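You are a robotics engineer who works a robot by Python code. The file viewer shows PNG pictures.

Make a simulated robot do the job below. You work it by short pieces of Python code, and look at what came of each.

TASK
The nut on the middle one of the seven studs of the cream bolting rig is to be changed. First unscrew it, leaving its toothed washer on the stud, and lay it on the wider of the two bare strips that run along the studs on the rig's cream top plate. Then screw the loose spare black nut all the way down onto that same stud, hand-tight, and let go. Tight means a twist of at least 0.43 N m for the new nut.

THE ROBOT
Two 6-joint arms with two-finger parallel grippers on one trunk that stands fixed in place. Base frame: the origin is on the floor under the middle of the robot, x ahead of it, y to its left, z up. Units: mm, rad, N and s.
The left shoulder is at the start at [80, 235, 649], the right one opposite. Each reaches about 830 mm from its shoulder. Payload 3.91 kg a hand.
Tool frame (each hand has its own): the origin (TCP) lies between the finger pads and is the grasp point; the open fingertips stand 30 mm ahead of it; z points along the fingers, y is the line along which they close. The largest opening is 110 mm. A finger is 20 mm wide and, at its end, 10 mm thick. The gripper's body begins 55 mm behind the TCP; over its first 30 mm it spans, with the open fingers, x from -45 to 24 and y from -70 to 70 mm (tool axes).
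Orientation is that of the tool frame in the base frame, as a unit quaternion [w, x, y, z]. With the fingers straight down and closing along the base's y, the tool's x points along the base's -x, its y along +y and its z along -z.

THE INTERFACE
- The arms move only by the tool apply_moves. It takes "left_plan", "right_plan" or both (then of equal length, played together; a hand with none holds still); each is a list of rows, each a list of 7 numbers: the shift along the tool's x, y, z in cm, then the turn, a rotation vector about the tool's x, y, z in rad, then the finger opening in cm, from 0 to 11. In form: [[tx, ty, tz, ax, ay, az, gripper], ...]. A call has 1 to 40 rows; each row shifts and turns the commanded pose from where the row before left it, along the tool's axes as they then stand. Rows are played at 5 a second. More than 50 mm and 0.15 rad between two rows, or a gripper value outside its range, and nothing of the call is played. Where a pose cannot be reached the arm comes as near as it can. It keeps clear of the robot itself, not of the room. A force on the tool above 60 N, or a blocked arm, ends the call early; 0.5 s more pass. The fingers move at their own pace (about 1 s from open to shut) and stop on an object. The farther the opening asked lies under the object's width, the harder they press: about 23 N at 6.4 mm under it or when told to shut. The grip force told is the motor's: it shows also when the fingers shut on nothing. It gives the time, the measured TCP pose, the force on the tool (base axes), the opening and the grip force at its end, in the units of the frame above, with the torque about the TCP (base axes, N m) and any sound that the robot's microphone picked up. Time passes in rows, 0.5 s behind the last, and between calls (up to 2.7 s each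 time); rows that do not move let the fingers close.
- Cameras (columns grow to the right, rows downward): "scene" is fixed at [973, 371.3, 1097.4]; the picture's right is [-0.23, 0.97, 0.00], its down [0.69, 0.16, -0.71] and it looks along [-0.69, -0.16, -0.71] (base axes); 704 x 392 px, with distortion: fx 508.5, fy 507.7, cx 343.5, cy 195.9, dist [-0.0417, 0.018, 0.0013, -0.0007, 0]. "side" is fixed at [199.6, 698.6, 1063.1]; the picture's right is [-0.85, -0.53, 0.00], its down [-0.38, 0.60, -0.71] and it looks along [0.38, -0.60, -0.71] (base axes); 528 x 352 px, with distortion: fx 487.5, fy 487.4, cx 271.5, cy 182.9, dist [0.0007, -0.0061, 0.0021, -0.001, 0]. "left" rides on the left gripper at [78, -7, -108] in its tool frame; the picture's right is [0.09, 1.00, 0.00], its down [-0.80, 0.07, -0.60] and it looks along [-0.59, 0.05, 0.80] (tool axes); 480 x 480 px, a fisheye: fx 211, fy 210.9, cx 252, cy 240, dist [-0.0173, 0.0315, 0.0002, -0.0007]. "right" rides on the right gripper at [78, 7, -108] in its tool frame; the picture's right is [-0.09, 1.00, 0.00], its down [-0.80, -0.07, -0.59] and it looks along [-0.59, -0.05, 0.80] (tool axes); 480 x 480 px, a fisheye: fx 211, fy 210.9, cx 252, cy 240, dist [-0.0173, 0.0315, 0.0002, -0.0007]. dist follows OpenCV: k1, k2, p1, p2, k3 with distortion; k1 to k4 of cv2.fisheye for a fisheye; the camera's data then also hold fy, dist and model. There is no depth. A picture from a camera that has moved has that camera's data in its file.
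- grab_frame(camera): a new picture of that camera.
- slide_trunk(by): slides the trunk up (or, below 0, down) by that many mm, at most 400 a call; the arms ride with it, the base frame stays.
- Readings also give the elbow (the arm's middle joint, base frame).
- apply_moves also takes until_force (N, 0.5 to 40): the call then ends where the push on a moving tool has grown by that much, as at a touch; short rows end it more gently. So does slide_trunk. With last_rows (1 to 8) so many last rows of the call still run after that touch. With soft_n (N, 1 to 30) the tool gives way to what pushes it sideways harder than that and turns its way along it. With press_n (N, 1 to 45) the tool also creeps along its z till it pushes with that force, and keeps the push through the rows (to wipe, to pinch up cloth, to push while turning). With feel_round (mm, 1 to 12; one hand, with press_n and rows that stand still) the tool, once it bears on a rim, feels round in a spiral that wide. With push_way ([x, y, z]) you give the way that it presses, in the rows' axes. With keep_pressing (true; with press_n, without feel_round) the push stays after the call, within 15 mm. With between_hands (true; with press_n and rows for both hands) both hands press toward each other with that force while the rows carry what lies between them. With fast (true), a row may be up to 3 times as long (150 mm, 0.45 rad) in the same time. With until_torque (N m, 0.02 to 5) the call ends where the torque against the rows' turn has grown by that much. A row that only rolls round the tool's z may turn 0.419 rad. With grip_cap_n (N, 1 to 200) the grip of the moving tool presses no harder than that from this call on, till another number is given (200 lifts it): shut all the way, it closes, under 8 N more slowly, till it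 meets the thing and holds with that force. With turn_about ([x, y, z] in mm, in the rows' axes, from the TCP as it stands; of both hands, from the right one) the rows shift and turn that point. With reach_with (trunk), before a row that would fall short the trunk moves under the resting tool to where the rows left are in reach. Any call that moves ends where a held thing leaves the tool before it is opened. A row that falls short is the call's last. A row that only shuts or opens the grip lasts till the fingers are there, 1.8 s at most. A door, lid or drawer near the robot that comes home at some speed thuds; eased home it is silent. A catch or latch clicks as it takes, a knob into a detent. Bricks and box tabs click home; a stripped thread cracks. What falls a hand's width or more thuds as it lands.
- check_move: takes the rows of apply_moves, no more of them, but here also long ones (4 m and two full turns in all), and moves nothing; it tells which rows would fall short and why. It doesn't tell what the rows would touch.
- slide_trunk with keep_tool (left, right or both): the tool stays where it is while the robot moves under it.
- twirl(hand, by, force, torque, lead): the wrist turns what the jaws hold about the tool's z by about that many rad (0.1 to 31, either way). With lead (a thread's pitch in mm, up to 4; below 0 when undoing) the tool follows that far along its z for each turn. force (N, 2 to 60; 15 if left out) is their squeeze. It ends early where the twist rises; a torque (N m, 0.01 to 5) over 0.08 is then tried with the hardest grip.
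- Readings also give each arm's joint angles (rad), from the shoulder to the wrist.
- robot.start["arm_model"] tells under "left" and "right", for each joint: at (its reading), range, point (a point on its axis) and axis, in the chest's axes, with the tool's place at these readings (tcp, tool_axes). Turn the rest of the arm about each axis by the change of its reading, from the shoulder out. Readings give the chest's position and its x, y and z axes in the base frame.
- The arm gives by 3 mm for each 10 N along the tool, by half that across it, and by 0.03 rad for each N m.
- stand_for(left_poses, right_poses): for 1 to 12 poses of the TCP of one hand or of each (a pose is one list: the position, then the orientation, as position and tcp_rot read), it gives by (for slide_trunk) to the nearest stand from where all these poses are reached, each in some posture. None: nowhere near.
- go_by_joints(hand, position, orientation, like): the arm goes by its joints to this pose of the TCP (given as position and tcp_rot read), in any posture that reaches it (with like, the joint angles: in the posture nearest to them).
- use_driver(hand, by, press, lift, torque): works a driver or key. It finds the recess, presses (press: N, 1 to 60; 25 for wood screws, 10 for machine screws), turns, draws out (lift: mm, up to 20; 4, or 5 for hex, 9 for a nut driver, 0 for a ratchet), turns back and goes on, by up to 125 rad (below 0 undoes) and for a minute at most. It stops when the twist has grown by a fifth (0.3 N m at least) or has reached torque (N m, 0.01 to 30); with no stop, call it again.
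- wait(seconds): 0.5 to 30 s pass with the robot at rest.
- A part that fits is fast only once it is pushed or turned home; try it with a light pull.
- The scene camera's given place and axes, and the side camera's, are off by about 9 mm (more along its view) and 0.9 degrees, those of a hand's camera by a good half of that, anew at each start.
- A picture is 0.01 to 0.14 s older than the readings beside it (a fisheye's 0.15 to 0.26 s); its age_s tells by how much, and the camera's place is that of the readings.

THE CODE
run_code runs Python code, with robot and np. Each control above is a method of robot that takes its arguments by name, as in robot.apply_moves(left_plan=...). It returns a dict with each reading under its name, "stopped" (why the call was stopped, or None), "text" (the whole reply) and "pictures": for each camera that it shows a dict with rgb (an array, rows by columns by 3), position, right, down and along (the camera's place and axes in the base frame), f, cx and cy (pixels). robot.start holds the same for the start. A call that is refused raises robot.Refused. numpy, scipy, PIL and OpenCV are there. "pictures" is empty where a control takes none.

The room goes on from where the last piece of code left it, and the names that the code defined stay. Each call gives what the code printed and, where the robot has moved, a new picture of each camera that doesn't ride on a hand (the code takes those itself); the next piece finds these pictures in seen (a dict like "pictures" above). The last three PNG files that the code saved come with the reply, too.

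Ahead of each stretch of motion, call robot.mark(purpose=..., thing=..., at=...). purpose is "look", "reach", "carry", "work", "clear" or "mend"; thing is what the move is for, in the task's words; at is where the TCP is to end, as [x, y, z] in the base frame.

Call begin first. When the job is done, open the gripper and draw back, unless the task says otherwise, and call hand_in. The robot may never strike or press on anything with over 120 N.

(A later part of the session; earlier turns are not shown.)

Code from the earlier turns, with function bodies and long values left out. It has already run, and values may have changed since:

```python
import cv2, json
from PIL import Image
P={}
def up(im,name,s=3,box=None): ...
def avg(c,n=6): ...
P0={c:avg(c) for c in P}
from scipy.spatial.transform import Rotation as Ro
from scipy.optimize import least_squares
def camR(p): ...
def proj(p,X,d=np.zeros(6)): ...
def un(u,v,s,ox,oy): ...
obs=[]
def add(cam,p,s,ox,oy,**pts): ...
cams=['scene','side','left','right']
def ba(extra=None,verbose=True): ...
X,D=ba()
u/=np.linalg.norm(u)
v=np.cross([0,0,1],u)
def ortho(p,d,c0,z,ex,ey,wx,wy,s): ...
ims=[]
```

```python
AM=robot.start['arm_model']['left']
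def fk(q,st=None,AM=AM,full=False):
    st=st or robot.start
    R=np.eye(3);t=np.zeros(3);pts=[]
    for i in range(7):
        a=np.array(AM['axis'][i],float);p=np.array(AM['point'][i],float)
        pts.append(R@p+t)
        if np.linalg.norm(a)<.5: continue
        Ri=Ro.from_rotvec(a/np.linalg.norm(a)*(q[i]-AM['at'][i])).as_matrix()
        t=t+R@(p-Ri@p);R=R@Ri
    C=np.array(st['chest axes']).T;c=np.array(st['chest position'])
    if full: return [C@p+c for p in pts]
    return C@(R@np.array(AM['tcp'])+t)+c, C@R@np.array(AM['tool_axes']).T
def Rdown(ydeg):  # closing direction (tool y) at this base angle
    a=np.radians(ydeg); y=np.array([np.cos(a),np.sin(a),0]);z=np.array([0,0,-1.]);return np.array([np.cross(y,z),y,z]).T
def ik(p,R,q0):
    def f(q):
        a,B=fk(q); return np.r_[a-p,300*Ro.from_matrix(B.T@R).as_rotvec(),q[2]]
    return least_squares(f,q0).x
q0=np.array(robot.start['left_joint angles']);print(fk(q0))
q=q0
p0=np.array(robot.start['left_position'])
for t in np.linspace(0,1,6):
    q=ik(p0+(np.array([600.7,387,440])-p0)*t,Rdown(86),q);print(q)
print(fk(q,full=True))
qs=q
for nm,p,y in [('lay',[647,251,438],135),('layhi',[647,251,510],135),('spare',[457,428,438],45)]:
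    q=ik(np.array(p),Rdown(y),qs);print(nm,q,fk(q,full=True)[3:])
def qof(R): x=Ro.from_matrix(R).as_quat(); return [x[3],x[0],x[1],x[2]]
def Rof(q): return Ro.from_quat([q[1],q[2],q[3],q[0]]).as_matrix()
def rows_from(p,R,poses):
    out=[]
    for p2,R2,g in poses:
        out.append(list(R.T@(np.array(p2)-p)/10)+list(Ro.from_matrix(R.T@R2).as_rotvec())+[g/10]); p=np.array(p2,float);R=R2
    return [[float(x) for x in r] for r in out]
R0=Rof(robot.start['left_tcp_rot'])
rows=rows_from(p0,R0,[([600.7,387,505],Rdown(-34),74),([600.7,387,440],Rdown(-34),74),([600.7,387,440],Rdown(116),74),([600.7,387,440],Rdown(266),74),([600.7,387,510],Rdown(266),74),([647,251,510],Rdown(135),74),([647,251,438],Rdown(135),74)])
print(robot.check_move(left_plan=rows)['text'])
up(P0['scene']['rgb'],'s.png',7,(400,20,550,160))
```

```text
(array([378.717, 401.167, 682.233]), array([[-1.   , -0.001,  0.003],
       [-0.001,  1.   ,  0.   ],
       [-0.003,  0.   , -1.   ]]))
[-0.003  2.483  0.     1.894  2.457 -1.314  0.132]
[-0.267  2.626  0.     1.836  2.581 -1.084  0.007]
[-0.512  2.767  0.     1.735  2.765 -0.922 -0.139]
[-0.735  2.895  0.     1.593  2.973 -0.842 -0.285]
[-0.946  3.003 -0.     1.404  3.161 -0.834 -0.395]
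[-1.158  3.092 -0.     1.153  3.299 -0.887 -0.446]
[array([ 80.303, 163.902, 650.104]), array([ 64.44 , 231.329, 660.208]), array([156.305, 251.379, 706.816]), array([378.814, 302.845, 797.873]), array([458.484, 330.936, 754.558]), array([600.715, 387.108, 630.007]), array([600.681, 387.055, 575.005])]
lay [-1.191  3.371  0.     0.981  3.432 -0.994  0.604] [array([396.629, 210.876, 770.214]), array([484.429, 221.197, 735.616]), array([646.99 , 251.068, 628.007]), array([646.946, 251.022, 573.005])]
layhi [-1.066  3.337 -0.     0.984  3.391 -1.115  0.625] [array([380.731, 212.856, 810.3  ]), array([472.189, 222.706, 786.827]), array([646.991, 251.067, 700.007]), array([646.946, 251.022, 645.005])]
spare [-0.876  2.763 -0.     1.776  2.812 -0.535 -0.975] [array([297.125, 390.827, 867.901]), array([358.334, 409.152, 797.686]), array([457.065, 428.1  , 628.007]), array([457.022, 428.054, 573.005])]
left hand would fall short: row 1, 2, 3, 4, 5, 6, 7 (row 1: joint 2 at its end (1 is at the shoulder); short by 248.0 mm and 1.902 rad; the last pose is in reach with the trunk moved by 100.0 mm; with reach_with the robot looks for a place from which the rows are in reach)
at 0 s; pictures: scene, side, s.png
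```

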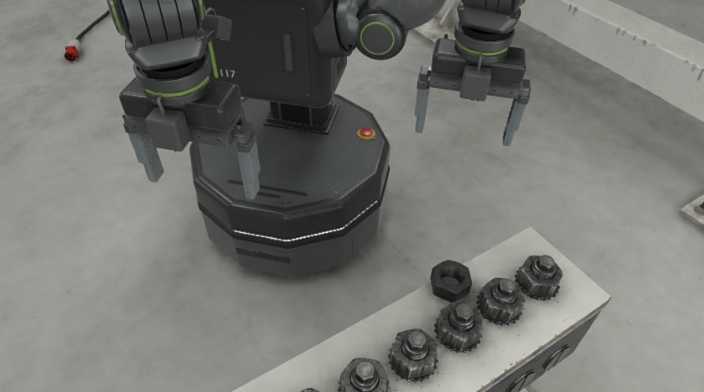

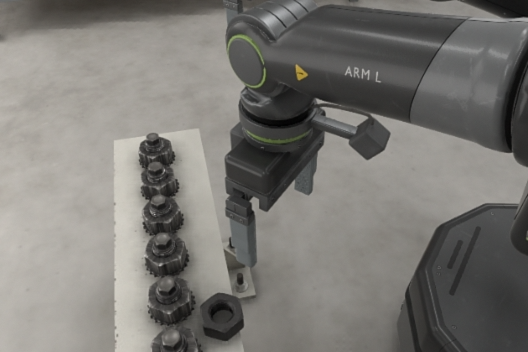

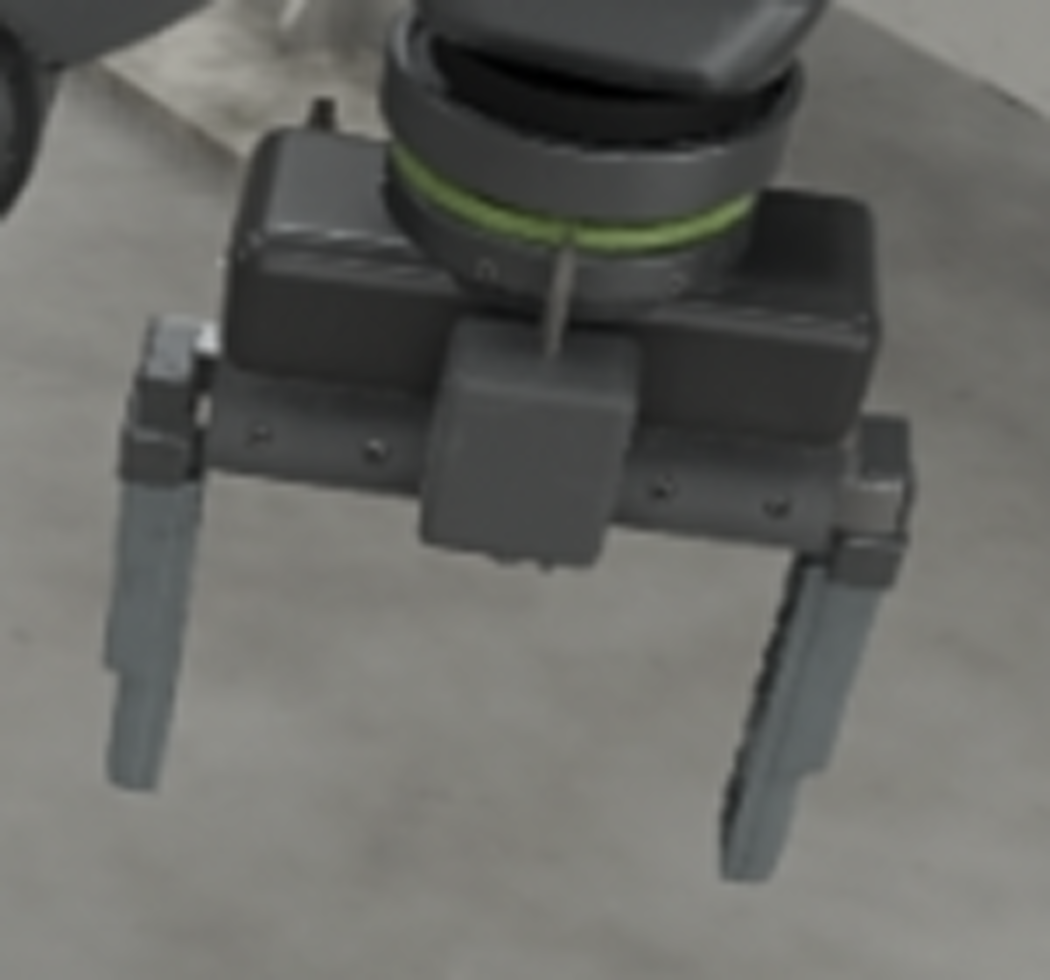

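```python
rng=np.array(AM['range'])
def wrap(q): return (q+np.pi)%(2*np.pi)-np.pi
def allik(p,R,n=40):
    S=[];g=np.random.default_rng(0)
    for i in range(n):
        q=g.uniform(rng[:,0],rng[:,1]); q=wrap(ik(np.array(p,float),R,q))
        a,B=fk(q)
        if np.linalg.norm(a-p)<.5 and np.abs(B-R).max()<.01 and not any(np.abs(wrap(q-s)).max()<.02 for s in S): S.append(q)
    return S
def marg(q): 
    i=[0,1,3,4,5];return np.minimum(q-rng[:,0],rng[:,1]-q)[i].min()
for dz in [0,100,200,300,400]:
    print('trunk',dz)
    for nm,p,y in [('start',p0,90),('stud',[601,387,440],86),('studhi',[601,387,510],86),('lay',[647,251,438],135),('spare',[457,428,438],45)]:
        for q in allik(np.array(p)-[0,0,dz],Rdown(y),20):
            if marg(q)>-.15: print('  ',nm,q,round(marg(q),2),fk(q,full=True)[3]+[0,0,dz])
print(robot.stand_for(left_poses=[[601,387,440]+qof(Rdown(86)),[601,387,510]+qof(Rdown(86)),[647,251,438]+qof(Rdown(135)),[457,428,438]+qof(Rdown(45))])['text'])
```

```text
trunk 0
   start [-0.002  2.483  0.     1.895 -0.685  1.315 -2.939] 0.08 [100.692 448.278 926.751]
   start [-0.003  2.483  0.     1.894  2.457 -1.314  0.202] 0.08 [100.798 448.156 926.837]
   lay [ 0.976  0.273  0.     1.19   0.316 -2.148  0.942] -0.14 [395.694 284.335 485.682]
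   lay [ 0.976  0.273  0.     1.19  -2.826  2.148 -2.2  ] -0.14 [395.643 284.331 485.592]
   spare [ 0.44   0.939  0.     1.857  1.099 -2.144 -0.39 ] -0.14 [220.889 507.453 478.241]
   spare [ 0.44   0.939  0.     1.857 -2.042  2.144  2.752] -0.14 [220.79  507.509 478.254]
trunk 100
   start [-0.19   2.407  0.     2.056  2.28  -1.043  0.321] 0.16 [ 133.292  470.186 1003.141]
   stud [ 0.702  0.508  0.     1.232 -2.662  1.953  3.08 ] 0.05 [325.166 380.142 538.217]
   stud [ 0.702  0.508  0.     1.232  0.48  -1.953 -0.062] 0.05 [325.242 380.135 538.294]
   studhi [ 0.786  0.56   0.     1.304  0.543 -2.105 -0.015] -0.1 [342.546 390.878 567.006]
   studhi [ 0.786  0.56   0.     1.304 -2.599  2.105  3.127] -0.1 [342.481 390.892 566.933]
   lay [ 0.851  0.223  0.     1.092  0.248 -1.928  0.895] 0.08 [369.646 276.559 544.678]
   lay [ 0.851  0.223  0.     1.093 -2.893  1.929 -2.247] -0.03 [369.574 276.549 544.581]
   spare [ 0.292  0.784  0.     1.777  0.851 -1.994 -0.55 ] 0.01 [191.121 476.314 520.96 ]
   spare [ 0.292  0.784  0.     1.777 -2.291  1.994  2.591] 0.01 [191.028 476.341 520.946]
trunk 200
   start [ 0.325  1.209  0.     2.157  1.46  -2.023  0.699] -0.02 [168.828 556.859 743.485]
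   start [-0.548  2.509  0.     2.109 -0.934  0.643 -2.794] 0.06 [ 204.014  450.955 1093.198]
   start [ 0.324  1.21   0.     2.157 -1.682  2.022 -2.443] -0.02 [168.679 556.941 743.62 ]
   start [-0.548  2.509  0.     2.108  2.209 -0.643  0.347] 0.06 [ 204.163  450.793 1093.262]
   stud [ 0.639  0.433  0.     1.026 -2.744  1.693  3.005] 0.12 [311.967 360.003 613.045]
   stud [ 0.64   0.433  0.     1.026  0.398 -1.692 -0.137] 0.31 [312.063 360.004 613.133]
   studhi [ 0.675  0.485  0.     1.184 -2.688  1.881  3.058] 0.13 [319.4   374.562 628.566]
   studhi [ 0.675  0.485  0.     1.184  0.453 -1.881 -0.083] 0.13 [319.482 374.558 628.645]
   lay [ 0.798  0.181  0.     0.857  0.202 -1.642  0.85 ] 0.37 [356.66  265.94  626.923]
   lay [ 0.798  0.181  0.     0.857 -2.94   1.642 -2.291] -0.08 [356.56  265.932 626.806]
   spare [ 0.208  0.628  0.     1.603 -2.504  1.799  2.428] 0.21 [170.691 436.746 578.134]
   spare [ 0.209  0.628  0.     1.603  0.638 -1.798 -0.714] 0.21 [170.787 436.746 578.165]
trunk 300
   start [ 0.143  0.974  0.     2.112  1.114 -1.987  0.522] 0.02 [140.039 521.966 758.96 ]
   start [ 0.143  0.974  0.     2.113 -2.028  1.987 -2.62 ] 0.02 [139.927 522.024 759.015]
   stud [ 0.691  0.366  0.     0.604 -2.793  1.332  2.908] 0.07 [328.358 335.113 716.758]
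   stud [ 0.692  0.366  0.     0.603  0.349 -1.332 -0.234] 0.57 [328.508 335.107 716.905]
   studhi [ 0.638  0.411  0.     0.933 -2.763  1.601  2.98 ] 0.1 [312.355 353.214 709.935]
   studhi [ 0.638  0.411  0.     0.932  0.378 -1.6   -0.161] 0.41 [312.46  353.216 710.031]
   spare [ 0.195  0.499  0.     1.327 -2.647  1.545  2.288] 0.22 [168.81  398.853 653.108]
   spare [ 0.195  0.499  0.     1.326  0.495 -1.545 -0.854] 0.46 [168.914 398.872 653.147]
trunk 400
   start [ 0.027  0.735  0.     1.969 -2.358  1.888 -2.858] 0.12 [109.217 468.498 791.191]
   start [ 0.028  0.735  0.     1.969  0.784 -1.888  0.284] 0.12 [109.319 468.486 791.191]
   studhi [ 0.792  0.348  0.     0.295 -2.789  1.132  2.844] 0.07 [354.472 322.721 840.147]
   studhi [ 0.793  0.348  0.     0.292  0.353 -1.131 -0.299] 0.26 [354.813 322.655 840.535]
   studhi [ 0.943  0.347  0.    -0.046  0.378 -0.954 -0.378] -0.08 [387.952 311.568 882.811]
   studhi [ 0.944  0.347  0.    -0.049 -2.763  0.953  2.763] -0.08 [388.205 311.433 883.174]
   spare [ 0.277  0.403  0.     0.888 -2.716  1.212  2.153] 0.15 [198.942 366.411 746.924]
   spare [ 0.278  0.403  0.     0.888  0.426 -1.212 -0.989] 0.8 [199.066 366.434 746.98 ]
by: 200.0
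at 0 s; pictures: scene, side
```

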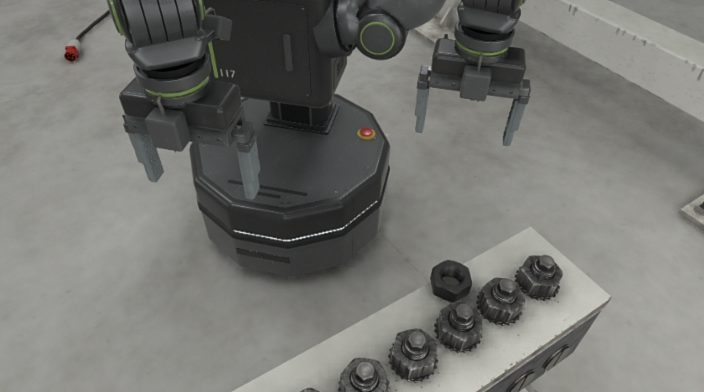

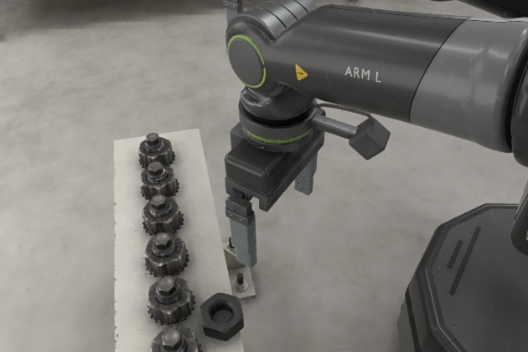

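```python
dz=230
qt=ik(np.array([600.7,387,535-dz]),Rdown(-34),np.array([.67,.48,0,1.17,.45,-1.85,-2.2]));print(qt,marg(qt))
for t in np.linspace(0,1,11):
    q=q0+(qt-q0)*t;a,B=fk(q);print(a+[0,0,dz],B[:,2],fk(q,full=True)[3]+[0,0,dz])
```

```text
[ 0.671  0.481  0.     1.176  0.449 -1.869 -2.181] 0.13831763736018954
[378.717 401.167 912.233] [ 0.003  0.    -1.   ] [  96.511  448.876 1156.587]
[395.172 451.941 907.854] [ 0.106  0.002 -0.994] [  88.601  499.208 1109.212]
[412.505 499.675 891.518] [ 0.192  0.006 -0.981] [  89.259  538.933 1052.884]
[431.509 540.635 863.008] [ 0.256  0.011 -0.967] [ 99.06  566.238 990.762]
[452.904 570.84  823.187] [ 0.292  0.015 -0.956] [117.786 579.796 926.248]
[477.054 586.469 774.228] [ 0.301  0.016 -0.954] [144.429 578.849 862.77 ]
[503.661 584.401 719.593] [ 0.282  0.011 -0.959] [177.261 563.255 803.559]
[531.582 562.764 663.712] [ 0.238  0.001 -0.971] [213.949 533.512 751.457]
[558.832 521.336 611.423] [ 0.172 -0.009 -0.985] [251.723 490.751 708.738]
[582.813 461.685 567.292] [ 0.09  -0.013 -0.996] [287.571 436.705 676.993]
[600.7 387.  535. ] [ 0. -0. -1.] [318.457 373.638 657.044]
at 0 s; pictures: none, as the robot has not moved
```

```python
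robot.mark(purpose='reach',thing='nut on the middle stud',at=[600.7,387,440])
r=robot.slide_trunk(by=230);print(r['text'])
r=robot.go_by_joints(hand='left',position=[600.7,387,535],orientation=[float(x) for x in qof(Rdown(-34))],like=[float(x) for x in qt]);print(r['text'])
P1={c:avg(c) for c in ['left']}; r1=r
print({k:v for k,v in P1['left'].items() if k!='rgb'})
up(P1['left']['rgb'],'l.png',3)
```

```text
time_s: 3.2
left_position: [382.8, 403.9, 908.9]
left_tcp_rot: [-0.001, 0.0, 1.0, -0.001]
left_wrist_force: [-0.3, 0.1, 0.1]
left_wrist_torque: [0.01, -0.01, 0.02]
left_width: 110.2
left_finger_force: 0.1
left_joint angles: [0.023, 2.477, 0.0, 1.904, 2.454, -1.33, 0.215]
left_elbow: [97.5, 449.7, 1153.8]
right_position: [591.7, 113.0, 942.2]
right_tcp_rot: [0.0, 0.0, 1.0, 0.0]
right_wrist_force: [-0.4, 0.0, 0.5]
right_wrist_torque: [0.0, 0.02, 0.01]
right_width: 110.0
right_finger_force: 0.0
right_joint angles: [2.059, -0.19, 0.0, 0.147, 0.48, -2.011, 0.646]
right_elbow: [363.1, -44.0, 1029.0]
trunk travel left (down, up): [-374.0, 566.0]
chest position: [4.4, 2.2, 878.3]
chest axes: [[1.0, 0.0, -0.0037], [0.0, 1.0, -0.0026], [0.0037, 0.0026, 1.0]]
time_s: 8.3
left_position: [600.5, 387.1, 534.7]
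left_tcp_rot: [-0.002, 0.883, 0.47, 0.001]
left_wrist_force: [-0.1, 1.0, 0.2]
left_wrist_torque: [-0.01, 0.01, -0.06]
left_width: 110.2
left_finger_force: 0.1
left_joint angles: [0.661, 0.482, 0.0, 1.211, 0.449, -1.887, -2.168]
left_elbow: [313.6, 375.0, 656.3]
right_position: [590.7, 114.9, 942.6]
right_tcp_rot: [0.0, 0.0, 1.0, 0.0]
right_wrist_force: [0.6, -1.1, -0.9]
right_wrist_torque: [0.02, 0.0, 0.0]
right_width: 110.0
right_finger_force: 0.0
right_joint angles: [2.072, -0.192, 0.0, 0.124, 0.482, -2.0, 0.642]
right_elbow: [361.5, -45.7, 1031.0]
trunk travel left (down, up): [-374.0, 566.0]
chest position: [4.1, 1.0, 878.9]
chest axes: [[1.0, 0.0, -0.0049], [0.0, 1.0, -0.0022], [0.0049, 0.0022, 1.0]]
left 5.0520455229464245
{'position': array([636.9, 454.8, 644.1]), 'right': array([ 0.875, -0.483, -0.001]), 'down': array([-0.389, -0.707,  0.591]), 'along': array([-0.286, -0.517, -0.807]), 'f': 211.0, 'cx': 252.0, 'cy': 240.0, 'fy': 210.9, 'dist': array([-0.017,  0.032,  0.   , -0.001]), 'model': 'fisheye', 'age_s': 0.177}
at 8 s; pictures: scene, side, l.png
```

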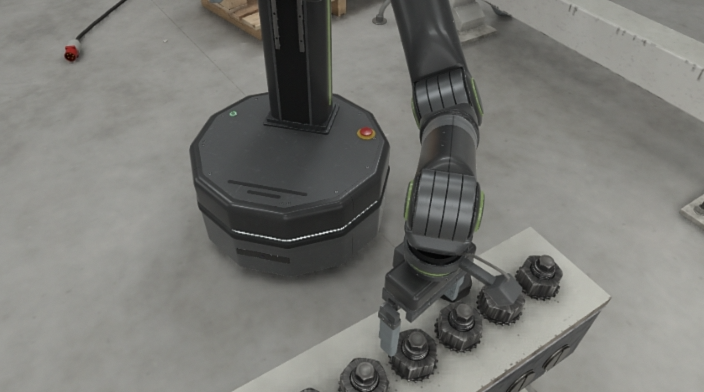

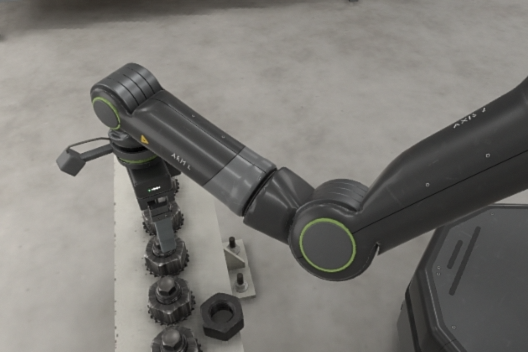

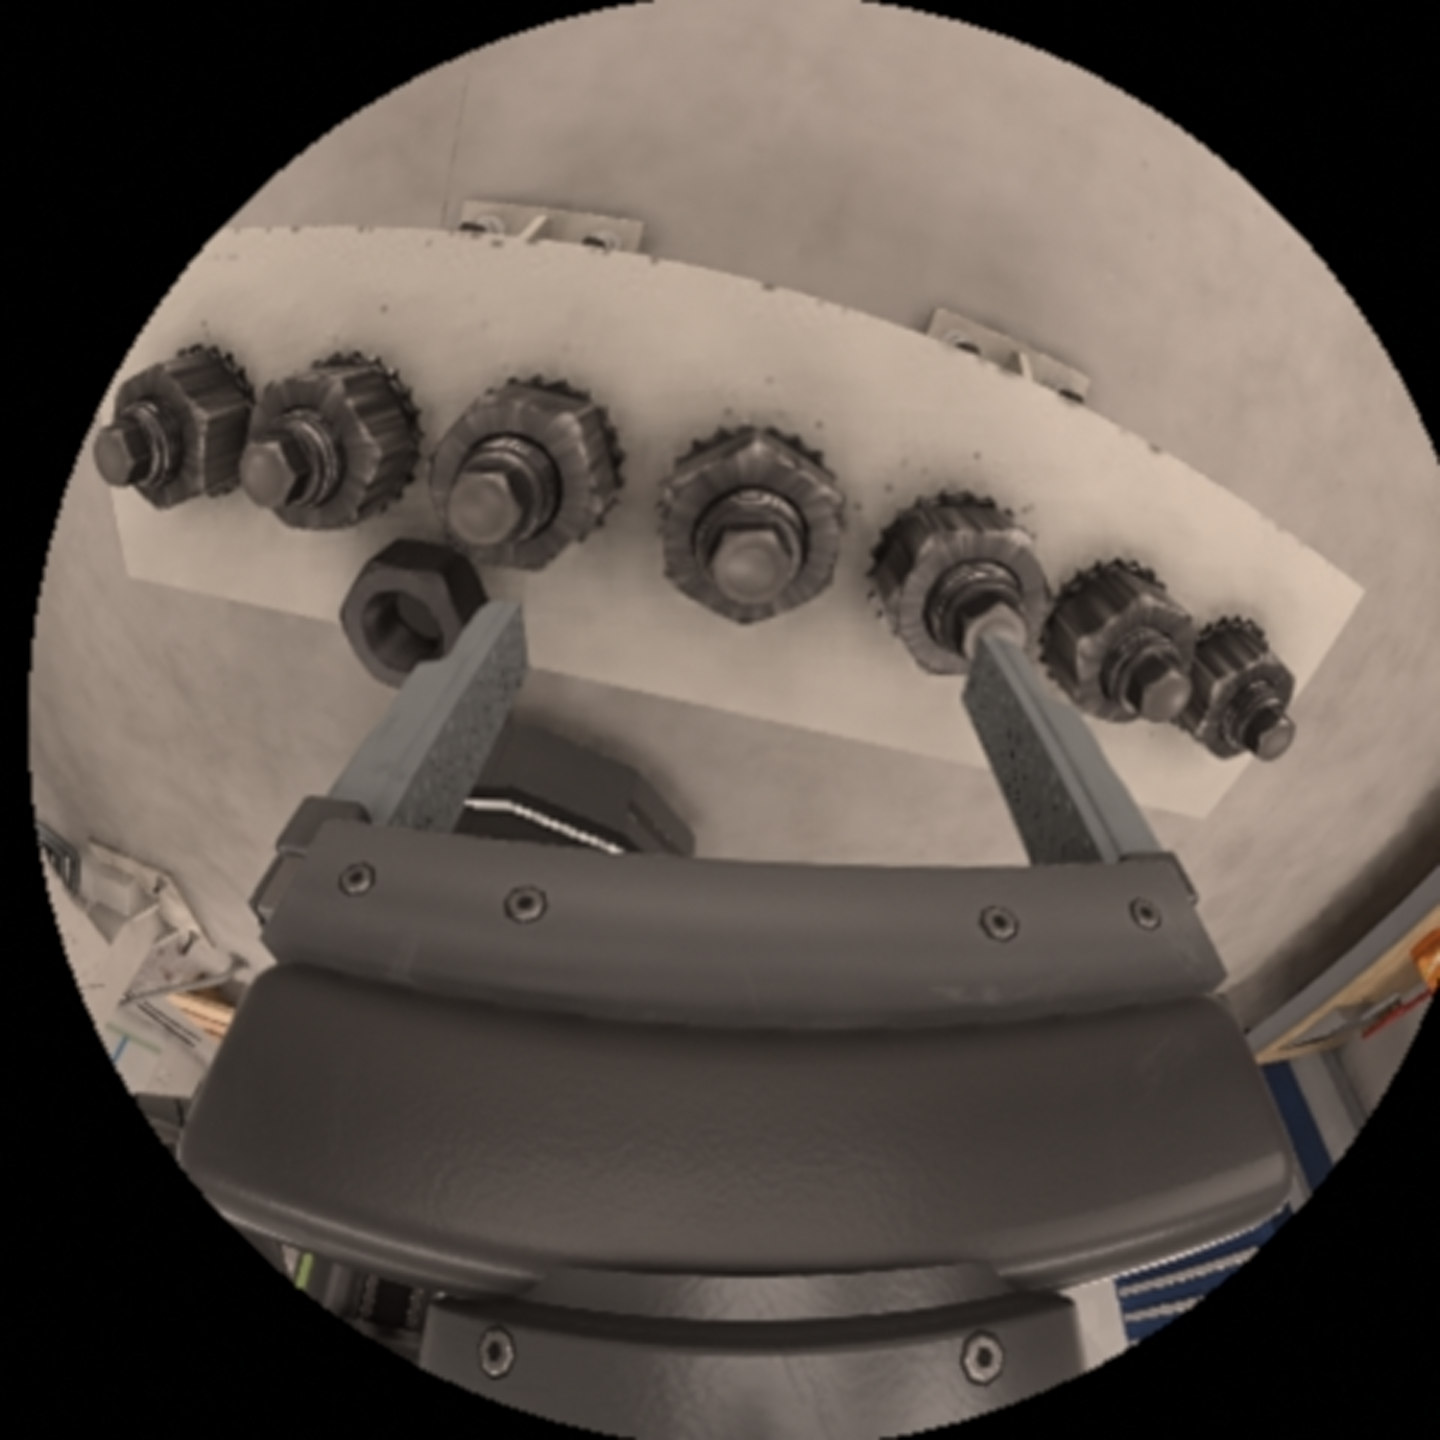

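```python
add('left',P1['left'],3,0,0,S1=(113,458),S2=(265,476),S3=(481,510),S4=(749,565),S6=(1165,698),S7=(1273,741),A=(129,576),C=(1205,818),D=(1364,591),N=(397,628))
def tool(r): return np.array(r['left_position']),Rof(r['left_tcp_rot'])
p1,R1=tool(r1)
known=[('left',P1['left'],p1+R1@np.array(t),un(*uv,3,0,0)) for t,uv in [((10,-55,30),(522,603)),((-10,-55,30),(530,668)),((10,55,30),(976,636)),((-10,55,30),(962,700))]]
X,D=ba()
for c,p,x,uv in known: print(proj(p,x,D[c])[0]-uv, proj(p,x)[0]-uv)
def ex(X,D): return [(proj(p,x,D[c])[0]-uv)/1.0 for c,p,x,uv in known]
X,D=ba(ex)
for c,p,x,uv in known: print(proj(p,x,D[c])[0]-uv)
for c,p,k,uv in obs:
    e=proj(p,X[k],D[c])[0]-uv
    if np.abs(e).max()>.7: print(c,k,e)
u=X['S1']-X['S7'];print(np.linalg.norm(u)/6);u[2]=0;u/=np.linalg.norm(u);v=np.cross([0,0,1],u);print(u,v,np.degrees(np.arctan2(u[1],u[0])))
for n in X: print(n,(X[n]-X['S4'])@u,(X[n]-X['S4'])@v)
up(P1['left']['rgb'],'l.png',6,(100,100,360,250))
```

```text
cost 27.751881139781585 63
scene [-1.969 -0.781  8.215 -0.004  0.001 -0.01 ]
side [ 3.269  3.234 -7.822 -0.    -0.004  0.006]
left [ 1.568 -0.793  5.501  0.001  0.004  0.004]
right [ 0.549  1.753 -5.49   0.002  0.001 -0.001]
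A [293.141 562.023 402.253] [1.499 1.286 3.065]
B [418.406 688.111 402.047] [1.525 1.831 3.089]
C [773.378  85.783 402.109] [1.995 2.11  3.094]
D [899.447 212.31  402.231] [2.65  1.744 3.094]
F1 [379.537 366.88   23.358] [1.87  1.67  9.101]
F2 [582.564 170.466  12.244] [2.256 2.447 7.507]
N [455.826 429.976 428.508] [0.717 0.622 2.967]
S1 [417.303 569.797 459.91 ] [1.095 1.23  2.791]
S2 [478.045 509.596 459.837] [0.795 0.931 2.797]
S3 [538.596 448.745 459.456] [0.663 0.695 2.798]
S4 [599.995 388.664 459.408] [0.732 0.606 2.798]
S5 [660.808 327.892 459.742] [1.05  0.807 2.808]
S6 [721.951 267.579 459.697] [1.503 1.289 2.819]
S7 [781.814 207.116 459.636] [1.835 1.483 2.799]
[ 1.986 -3.751] [ 7.389 -3.938]
[ 1.794 -1.933] [ 6.775 -2.831]
[-0.072 -3.69 ] [ 0.279 -3.483]
[-1.907 -2.898] [-1.398 -3.443]
cost 31.524122443937188 71
scene [-1.854  0.53   7.959 -0.005  0.    -0.01 ]
side [ 3.602  4.9   -8.59  -0.001 -0.004  0.006]
left [ 1.843 -3.384  7.829  0.     0.004  0.004]
right [ 0.019  0.529 -3.584  0.002 -0.    -0.001]
A [292.507 562.666 397.94 ] [1.278 1.024 1.328]
B [418.111 689.301 397.712] [1.348 1.354 1.367]
C [774.562  84.662 397.778] [1.443 1.823 1.386]
D [901.106 211.803 397.895] [1.928 1.608 1.376]
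F1 [379.162 366.843  17.33 ] [1.846 1.66  8.059]
F2 [582.879 169.408   5.228] [2.176 2.305 5.97 ]
N [455.624 430.257 424.27 ] [0.67  0.497 1.221]
S1 [416.981 570.565 455.81 ] [0.972 0.834 0.993]
S2 [477.929 510.205 455.73 ] [0.717 0.612 1.002]
S3 [538.728 449.135 455.36 ] [0.557 0.477 1.023]
S4 [600.382 388.837 455.321] [0.483 0.483 1.038]
S5 [661.428 327.855 455.653] [0.763 0.741 1.065]
S6 [722.894 267.245 455.604] [0.99  1.179 1.085]
S7 [783.017 206.562 455.549] [1.213 1.331 1.051]
[ 0.341 -0.935]
[0.36  1.078]
[ 0.747 -0.772]
[-1.308  0.184]
scene N [0.975 0.59 ]
right N [ 0.279 -0.936]
side S4 [-0.715 -0.045]
left N [0.926 0.842]
86.03636414934448
[-0.709  0.705  0.   ] [-0.705 -0.709  0.   ] 135.15947817621372
A 340.87879138904856 93.8369416071652
B 341.1118427505281 -84.52496131942134
C -337.9912112101809 92.86144088362413
D -338.0679055741692 -86.52105814068071
F1 141.35252802556187 171.58558754240195
F2 -142.31620857359826 167.93272585631308
N 131.85126742626065 72.70422619865057
S1 258.18792173175865 0.46386845853980535
S2 172.4090203838832 0.28697655609207706
S3 86.23549604102125 0.7191787321332416
S4 0.0 0.0
S5 -86.28617497281533 0.19516464901660707
S6 -172.60861968413045 -0.17002959293210482
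S7 -258.03019716903657 0.46386845853977693
at 8 s; pictures: l.png
```

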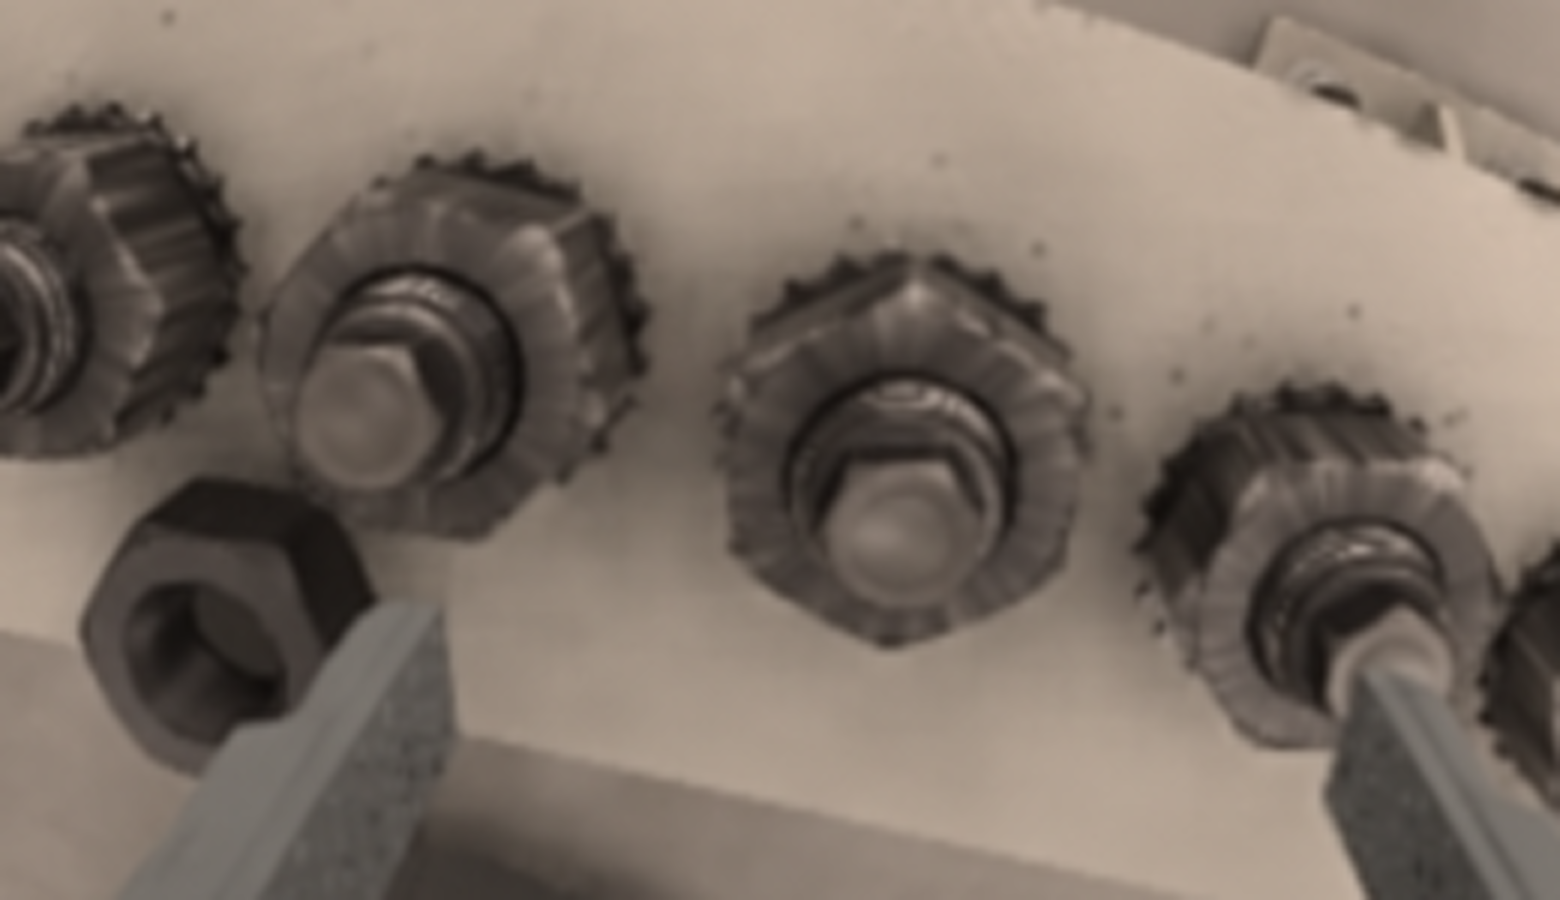

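```python
def ray(p,uv,d):
    R=camR(p);pos=np.array(p['position'])+R@d[:3];R=R@Ro.from_rotvec(d[3:]).as_matrix()
    K=np.array([[p['f'],0,p['cx']],[0,p['fy'],p['cy']],[0,0,1.]]);pt=np.array(uv,float).reshape(1,1,2)
    n=(cv2.fisheye.undistortPoints(pt,K,np.array(p['dist'])) if p['model']=='fisheye' else cv2.undistortPoints(pt,K,np.array(p['dist']))).ravel()
    w=R@np.r_[n,1];return pos,w/np.linalg.norm(w)
def onz(p,uv,d,z):
    o,w=ray(p,uv,d);return o+w*(z-o[2])/w[2]
def fithex(O,x0,fix=None):
    def pts(x): 
        a=np.radians(x[4]+60*np.arange(6));return np.stack([x[0]+x[3]*np.cos(a),x[1]+x[3]*np.sin(a),x[2]+0*a],1)
    def f(x):
        o=[]
        for c,p,uv in O:
            e=proj(p,pts(x),D[c])-uv;o.append(e[np.argmin((e**2).sum(1))])
        if fix: o.append([(x[i]-val)*10 for i,val in fix.items()])
        return np.concatenate(o)
    s=least_squares(f,x0);return s.x,np.sqrt(np.mean(s.fun**2))
O=[('left',P1['left'],un(*q,6,100,100)) for q in [(915,283),(1079,404),(1065,567),(891,650),(730,548),(735,385)]]
O+=[('side',P0['side'],un(*q,5,90,112)) for q in [(352,766),(274,718),(460,741)]]+[('scene',P0['scene'],un(*q,4,300,200)) for q in [(440,676),(531,654),(473,515)]]
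print(fithex(O,[600,388,428,33,56]))
O=[('left',P1['left'],un(*q,6,100,100)) for q in [(80,637),(137,523),(287,545),(196,776)]]
O+=[('side',P0['side'],un(*q,5,90,112)) for q in [(551,974),(567,1078),(675,1108),(768,1033),(748,930),(645,903)]]+[('scene',P0['scene'],un(*q,4,300,200)) for q in [(527,274),(596,238),(673,270),(687,340),(614,374),(533,342)]]
print(fithex(O,[456,430,424,33,15]))
print([onz(P1['left'],un(*q,6,100,100),D['left'],430) for q in [(905,374),(789,470),(1015,475)]])
C=np.array([600.3,388.7])
rows=rows_from(p1,R1,[([*C,437],Rdown(-34),74)]+[([*C,437],Rdown(a),74) for a in [26,86,146,206,246,146,46,-54,-64]])
print(robot.check_move(left_plan=rows)['text'])
```

```text
(array([600.26 , 388.015, 427.409,  33.574,  57.466]), np.float64(0.9062510451462642))
(array([456.028, 428.404, 419.916,  34.408,  16.196]), np.float64(1.5574805631385988))
[array([610.41 , 404.546, 430.   ]), array([584.881, 399.345, 430.   ]), array([618.083, 379.761, 430.   ])]
every row is in reach
at 8 s; pictures: scene, side
```

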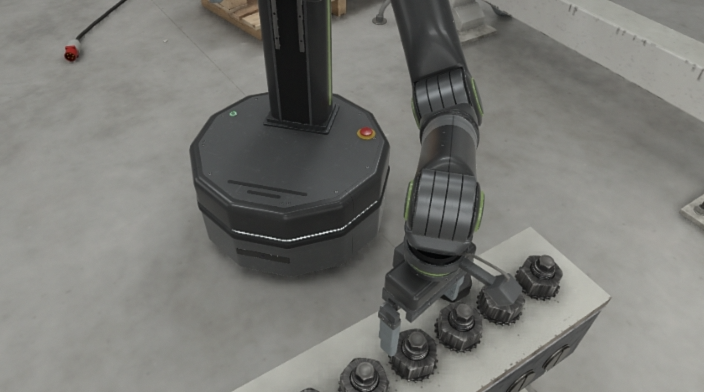

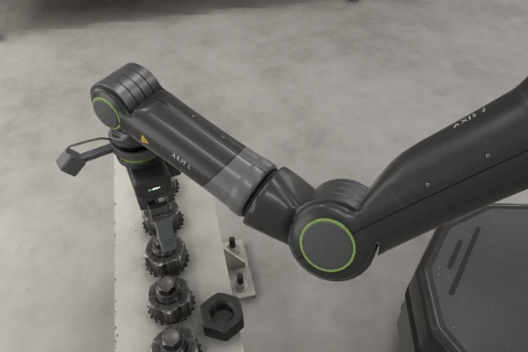

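```python
C=np.array([600.3,388.5])
def yawof(R): return np.degrees(np.arctan2(R[1,1],R[0,1]))
def show(r,tag=''):
    p,R=tool(r)
    extra={k:v for k,v in r.items() if not k.startswith(('left_','right_','chest','trunk')) and k not in('text','pictures','time_s') and v is not None}
    print(tag,'t',r['time_s'],'p',p,'yaw %.1f'%yawof(R),'tilt',R[:2,2],'F',r['left_wrist_force'],'T',r['left_wrist_torque'],'w',r['left_width'],'g',r['left_finger_force'],'q7',r['left_joint angles'][6],extra)
cmd=dict(p=np.array([600.7,387,535.]),a=-34.,g=110.)
def play(poses,**kw):
    rows=rows_from(cmd['p'],Rdown(cmd['a']),[(p,Rdown(a),g) for p,a,g in poses])
    r=robot.apply_moves(left_plan=rows,**kw)
    cmd.update(p=np.array(poses[-1][0],float),a=poses[-1][1],g=poses[-1][2]);return r
zs=[530,521,510,498,486,474,463,453,445,441,440,440,440]
ps=[]
for i,z in enumerate(zs):
    t=min(1,(i+1)/4);ps.append(([*(np.array([600.7,387])*(1-t)+C*t),z],-34+1.5*t,72))
r=play(ps);show(r);r2=r
P2=avg('left');up(P2['rgb'],'l.png',4,(120,130,380,330))
```

```text
t 11.1 p [601.7 388.9 438.8] yaw -32.8 tilt [-0.001 -0.003] F [0.1, 0.0, -0.3] T [0.01, -0.01, 0.02] w 72.2 g 0.2 q7 -2.224 {"left joints allow a turn about the tool's z of": [0.698, -5.236]}
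left 2.5853409827993263
at 11 s; pictures: scene, side, l.png
```

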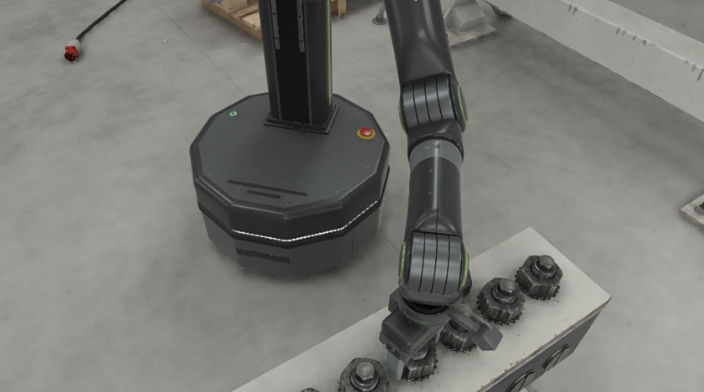

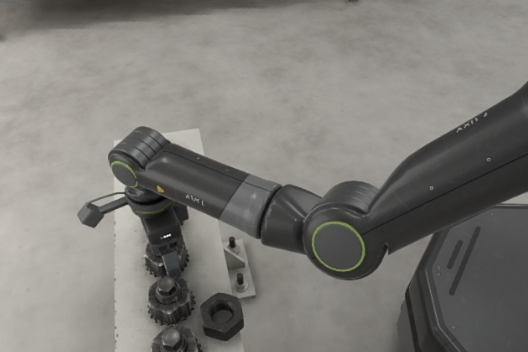

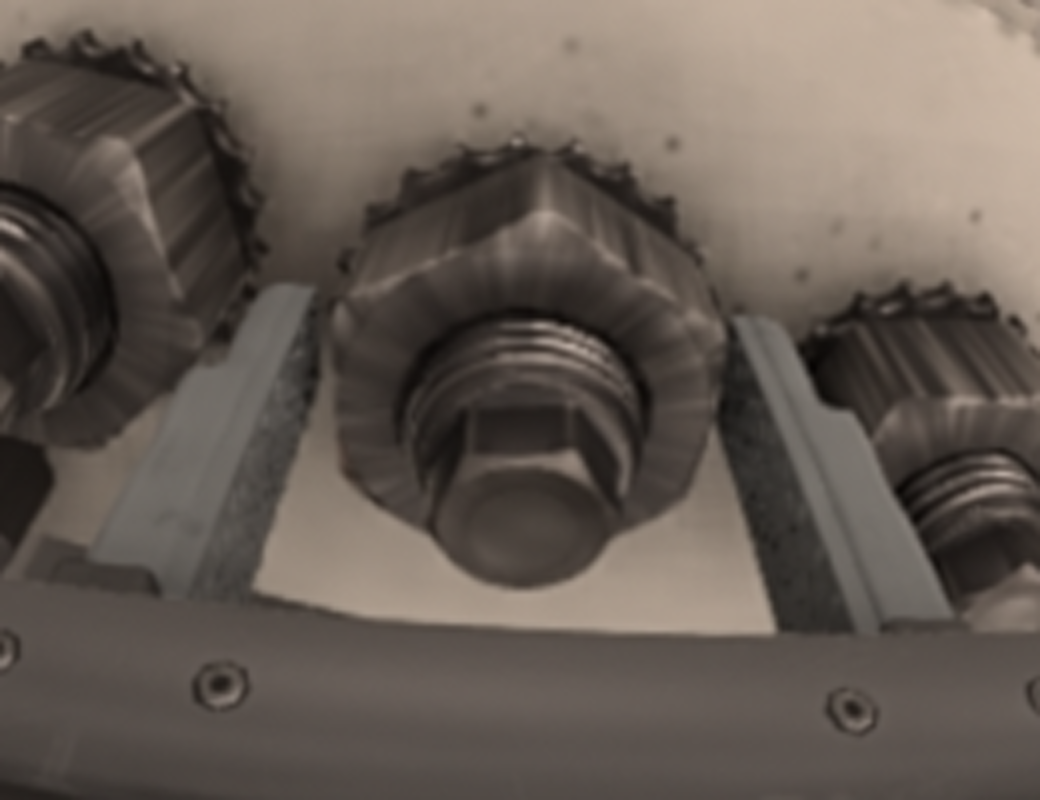

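```python
print(r2['text'])
add('left',P2,4,120,130,S4=(524,527),d1=(572,45),d2=(480,110),d3=(672,144),d4=(802,274),d5=(975,216),k1=(541,207),k2=(720,337),k3=(341,307),k4=(343,473),k5=(689,499))
add('left',P1['left'],6,100,100,d1=(940,159),d2=(857,223),d3=(1039,248),d4=(1178,376),d5=(1355,311),k1=(915,283),k2=(1079,404),k3=(735,385),k4=(730,548),k5=(1065,567))
p2,R2=tool(r2)
known+=[('left',P2,p2+R2@np.array(t),un(*uv,4,120,130)) for t,uv in [((10,-36.1,30),(320,285)),((10,36.1,30),(729,315))]]
X,D=ba(); X,D=ba(ex)
O=[('left',P2,un(*q,4,120,130)) for q in [(541,207),(720,337),(341,307),(343,473),(689,499)]]
print(fithex(O,[600,388,428,33,56],{3:33.55}))
```

```text
time_s: 11.1
left_position: [601.7, 388.9, 438.8]
left_tcp_rot: [0.001, 0.878, 0.479, -0.001]
left_wrist_force: [0.1, 0.0, -0.3]
left_mean force: [0.24, -0.36, -0.04]
left_wrist_torque: [0.01, -0.01, 0.02]
left_width: 72.2
left_finger_force: 0.2
left_joint angles: [0.627, 0.414, 0.0, 0.967, 0.38, -1.62, -2.224]
left_elbow: [309.4, 353.8, 639.1]
right_position: [590.7, 114.8, 942.6]
right_tcp_rot: [0.0, 0.0, 1.0, 0.0]
right_wrist_force: [1.2, -0.2, 1.2]
right_mean force: [0.03, 0.34, 0.32]
right_wrist_torque: [0.02, -0.03, 0.01]
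right_width: 110.0
right_finger_force: 0.0
right_joint angles: [2.072, -0.192, 0.0, 0.124, 0.482, -2.0, 0.642]
right_elbow: [361.5, -45.7, 1031.0]
left joints allow a turn about the tool's z of: [0.698, -5.236]
trunk travel left (down, up): [-374.0, 566.0]
chest position: [4.1, 1.0, 878.9]
chest axes: [[1.0, 0.0, -0.0049], [0.0, 1.0, -0.0022], [0.0049, 0.0022, 1.0]]
cost 33.966633127009274 75
scene [-1.68  -1.96   9.833 -0.005  0.001 -0.009]
side [ 3.116  2.998 -6.519 -0.    -0.004  0.007]
left [-0.119 -0.592  5.701  0.     0.007  0.006]
right [ 0.785  1.364 -5.841  0.001  0.001  0.   ]
A [293.916 561.473 402.973] [1.336 1.137 2.81 ]
B [418.762 687.479 402.921] [1.467 1.56  2.84 ]
C [772.69   85.973 403.002] [1.793 1.877 2.841]
D [898.849 212.198 403.096] [2.285 1.645 2.848]
F1 [380.028 367.898  23.455] [1.675 1.625 8.181]
F2 [582.439 171.014  14.254] [2.228 2.289 7.061]
N [456.002 429.881 429.433] [0.64  0.57  2.703]
S1 [417.86  569.037 460.796] [1.006 1.04  2.566]
S2 [478.237 509.169 460.81 ] [0.73  0.79  2.563]
S3 [538.398 448.633 460.522] [0.621 0.622 2.555]
S4 [599.704 388.473 460.593] [0.624 0.571 2.495]
S5 [660.299 327.883 460.757] [0.945 0.801 2.557]
S6 [720.903 267.998 460.724] [1.295 1.201 2.578]
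S7 [780.949 207.27  460.633] [1.581 1.355 2.571]
d1 [630.957 430.684 405.517] [0.801 1.387 8.573]
d2 [611.53  426.571 398.982] [1.147 1.29  7.028]
d3 [638.573 407.165 403.309] [0.81  1.526 5.261]
d4 [651.463 371.885 401.031] [0.874 1.701 3.88 ]
d5 [689.026 369.313 401.89 ] [1.226 1.601 3.545]
k1 [617.838 417.083 433.292] [0.843 1.17  4.091]
k2 [632.343 385.363 431.934] [0.782 1.344 3.213]
k3 [582.331 415.706 428.355] [1.181 0.986 3.42 ]
k4 [567.171 391.746 434.106] [1.151 1.087 2.938]
k5 [616.914 360.949 436.334] [0.786 1.407 2.875]
cost 41.80960250692444 87
scene [-2.606 -0.156  7.47  -0.006  0.001 -0.008]
side [ 2.849  4.659 -9.05  -0.001 -0.003  0.008]
left [ 1.344 -4.172  7.766 -0.003  0.005  0.007]
right [-0.391  0.385 -3.905  0.001 -0.001  0.001]
A [293.441 563.073 397.915] [1.142 0.913 1.153]
B [419.181 689.733 397.802] [1.259 1.189 1.201]
C [774.459  83.742 397.94 ] [1.331 1.655 1.215]
D [901.528 210.733 398.005] [1.707 1.481 1.215]
F1 [380.176 368.039  16.264] [1.665 1.615 7.458]
F2 [583.188 169.44    4.974] [2.167 2.214 5.798]
N [456.129 430.498 424.319] [0.598 0.471 1.028]
S1 [417.955 570.723 455.867] [0.875 0.721 0.823]
S2 [478.702 510.345 455.885] [0.63  0.531 0.817]
S3 [539.243 449.265 455.61 ] [0.503 0.438 0.83 ]
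S4 [600.974 388.426 455.865] [0.371 0.44  0.759]
S5 [661.781 327.53  455.903] [0.719 0.715 0.865]
S6 [722.83  266.969 455.861] [0.891 1.086 0.906]
S7 [783.11  205.843 455.802] [1.079 1.201 0.877]
d1 [632.546 430.741 399.115] [0.498 1.342 8.188]
d2 [612.811 426.639 392.841] [1.058 1.228 6.611]
d3 [640.212 407.248 398.386] [0.458 1.477 4.699]
d4 [653.065 371.967 396.712] [0.555 1.648 3.152]
d5 [690.656 369.503 397.858] [0.994 1.505 2.747]
k1 [619.349 417.221 428.242] [0.608 1.079 3.368]
k2 [633.962 385.503 427.589] [0.427 1.266 2.295]
k3 [583.614 416.017 423.755] [1.082 0.859 2.598]
k4 [568.46  392.057 429.912] [1.046 0.991 1.948]
k5 [618.429 361.097 432.228] [0.495 1.336 1.838]
(array([601.454, 388.674, 429.097,  33.55 ,  57.321]), np.float64(0.9649173828047807))
at 11 s; pictures: none, as the robot has not moved
```

```python
def show(r,tag=''):
    p,R=tool(r)
    extra={k:v for k,v in r.items() if not k.startswith(('left_','right_','chest','trunk','left joints')) and k not in('text','pictures','time_s') and v is not None}
    print(tag,'t',r['time_s'],'p',p,'yaw %.1f'%yawof(R),'tilt',R[:2,2],'F',r['left_wrist_force'],'Fm',r.get('left_mean force'),'T',r['left_wrist_torque'],'w',r['left_width'],'g',r['left_finger_force'],'q7',r['left_joint angles'][6],extra)
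pc=cmd['p']+[-.8,-.4,0]
r=play([(pc,cmd['a'],48),(pc,cmd['a'],0),(pc,cmd['a'],0),(pc,cmd['a'],0)]);show(r,'grip')
if np.linalg.norm(r['left_wrist_force'])<15 and 53<r['left_width']<61:
    robot.mark(purpose='work',thing='nut on the middle stud: unscrew it',at=[600.7,388.5,440])
    a0=cmd['a']
    r=play([(pc+[0,0,4*da/360],a0+da,0) for da in [3,8,15,23,31,39,47,55,60]],until_torque=2.5);show(r,'turn')
    r3=r;P3=avg('left');up(P3['rgb'],'l.png',4,(120,130,380,330))
```

```text
grip t 12.5 p [602.1 388.8 439.3] yaw -32.8 tilt [-0.001 -0.003] F [2.9, -0.5, 0.0] Fm [3.38, 0.07, 0.15] T [0.04, -0.16, 0.0] w 60.0 g 22.9 q7 -2.225 {}
turn t 14.6 p [601.  389.4 442.3] yaw 27.1 tilt [ 0.002 -0.004] F [6.4, 0.3, 0.7] Fm None T [0.17, 0.03, -0.08] w 60.0 g 22.9 q7 -1.178 {}
left 2.9088718708695813
at 15 s; pictures: scene, side, l.png
```

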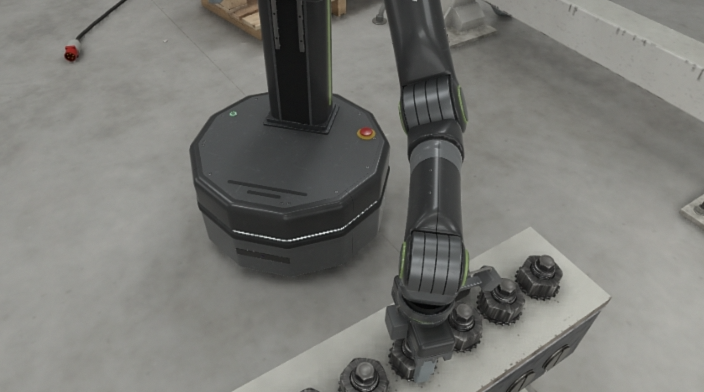

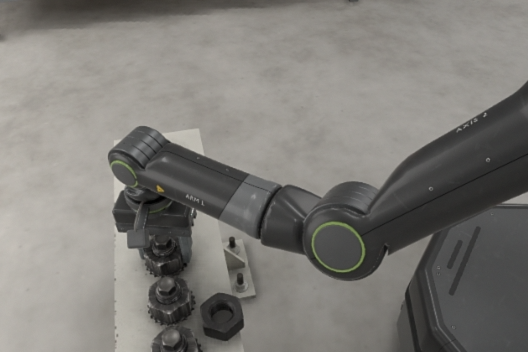

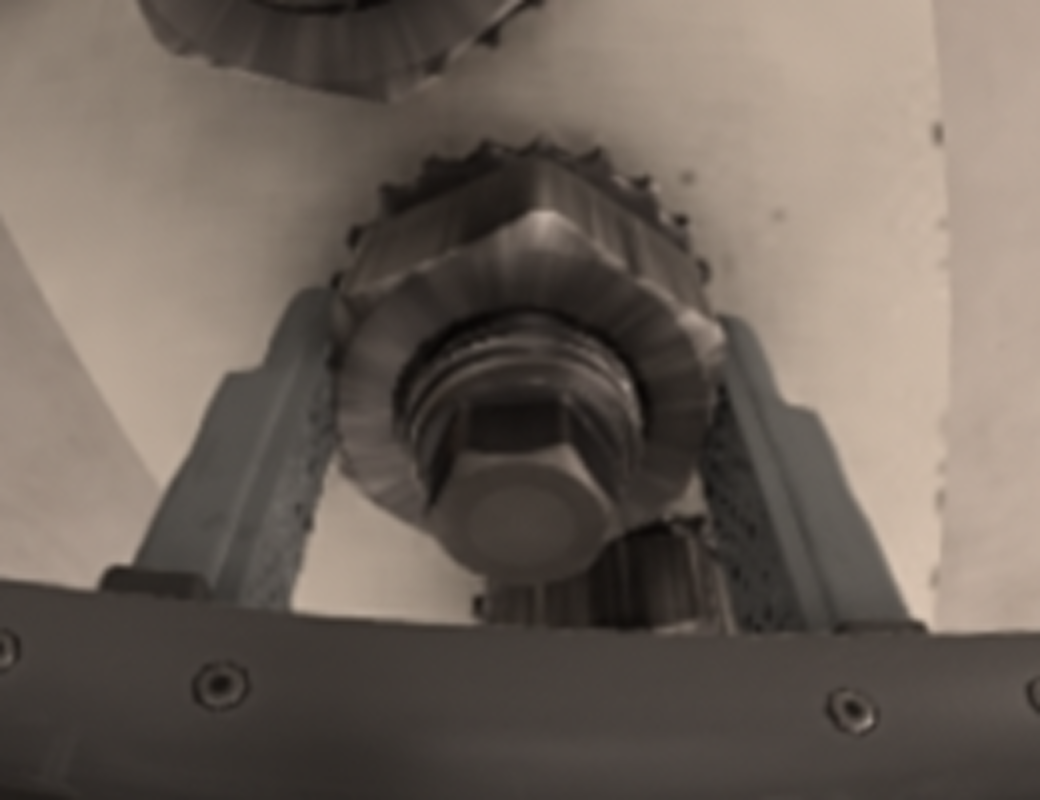

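```python
pc=cmd['p']+[1.0,0.1,0];a0=cmd['a']
das=[10,30,50,70,90,100]
ps=[(pc+[0,0,4*da/360],a0+da,0) for da in das]
try:
    r=play(ps);FAST=False
except robot.Refused as e:
    print('refused',e); r=play(ps,fast=True);FAST=True
show(r,'turn')
r4=r;P4=avg('left');up(P4['rgb'],'l.png',4,(120,130,380,330))
```

```text
turn t 16.2 p [601.2 388.  442.2] yaw 127.1 tilt [0.006 0.002] F [6.3, 4.0, 0.3] Fm None T [-0.08, 0.03, -0.07] w 60.0 g 22.8 q7 0.567 {}
left 2.9726726611799728
at 16 s; pictures: scene, side, l.png
```

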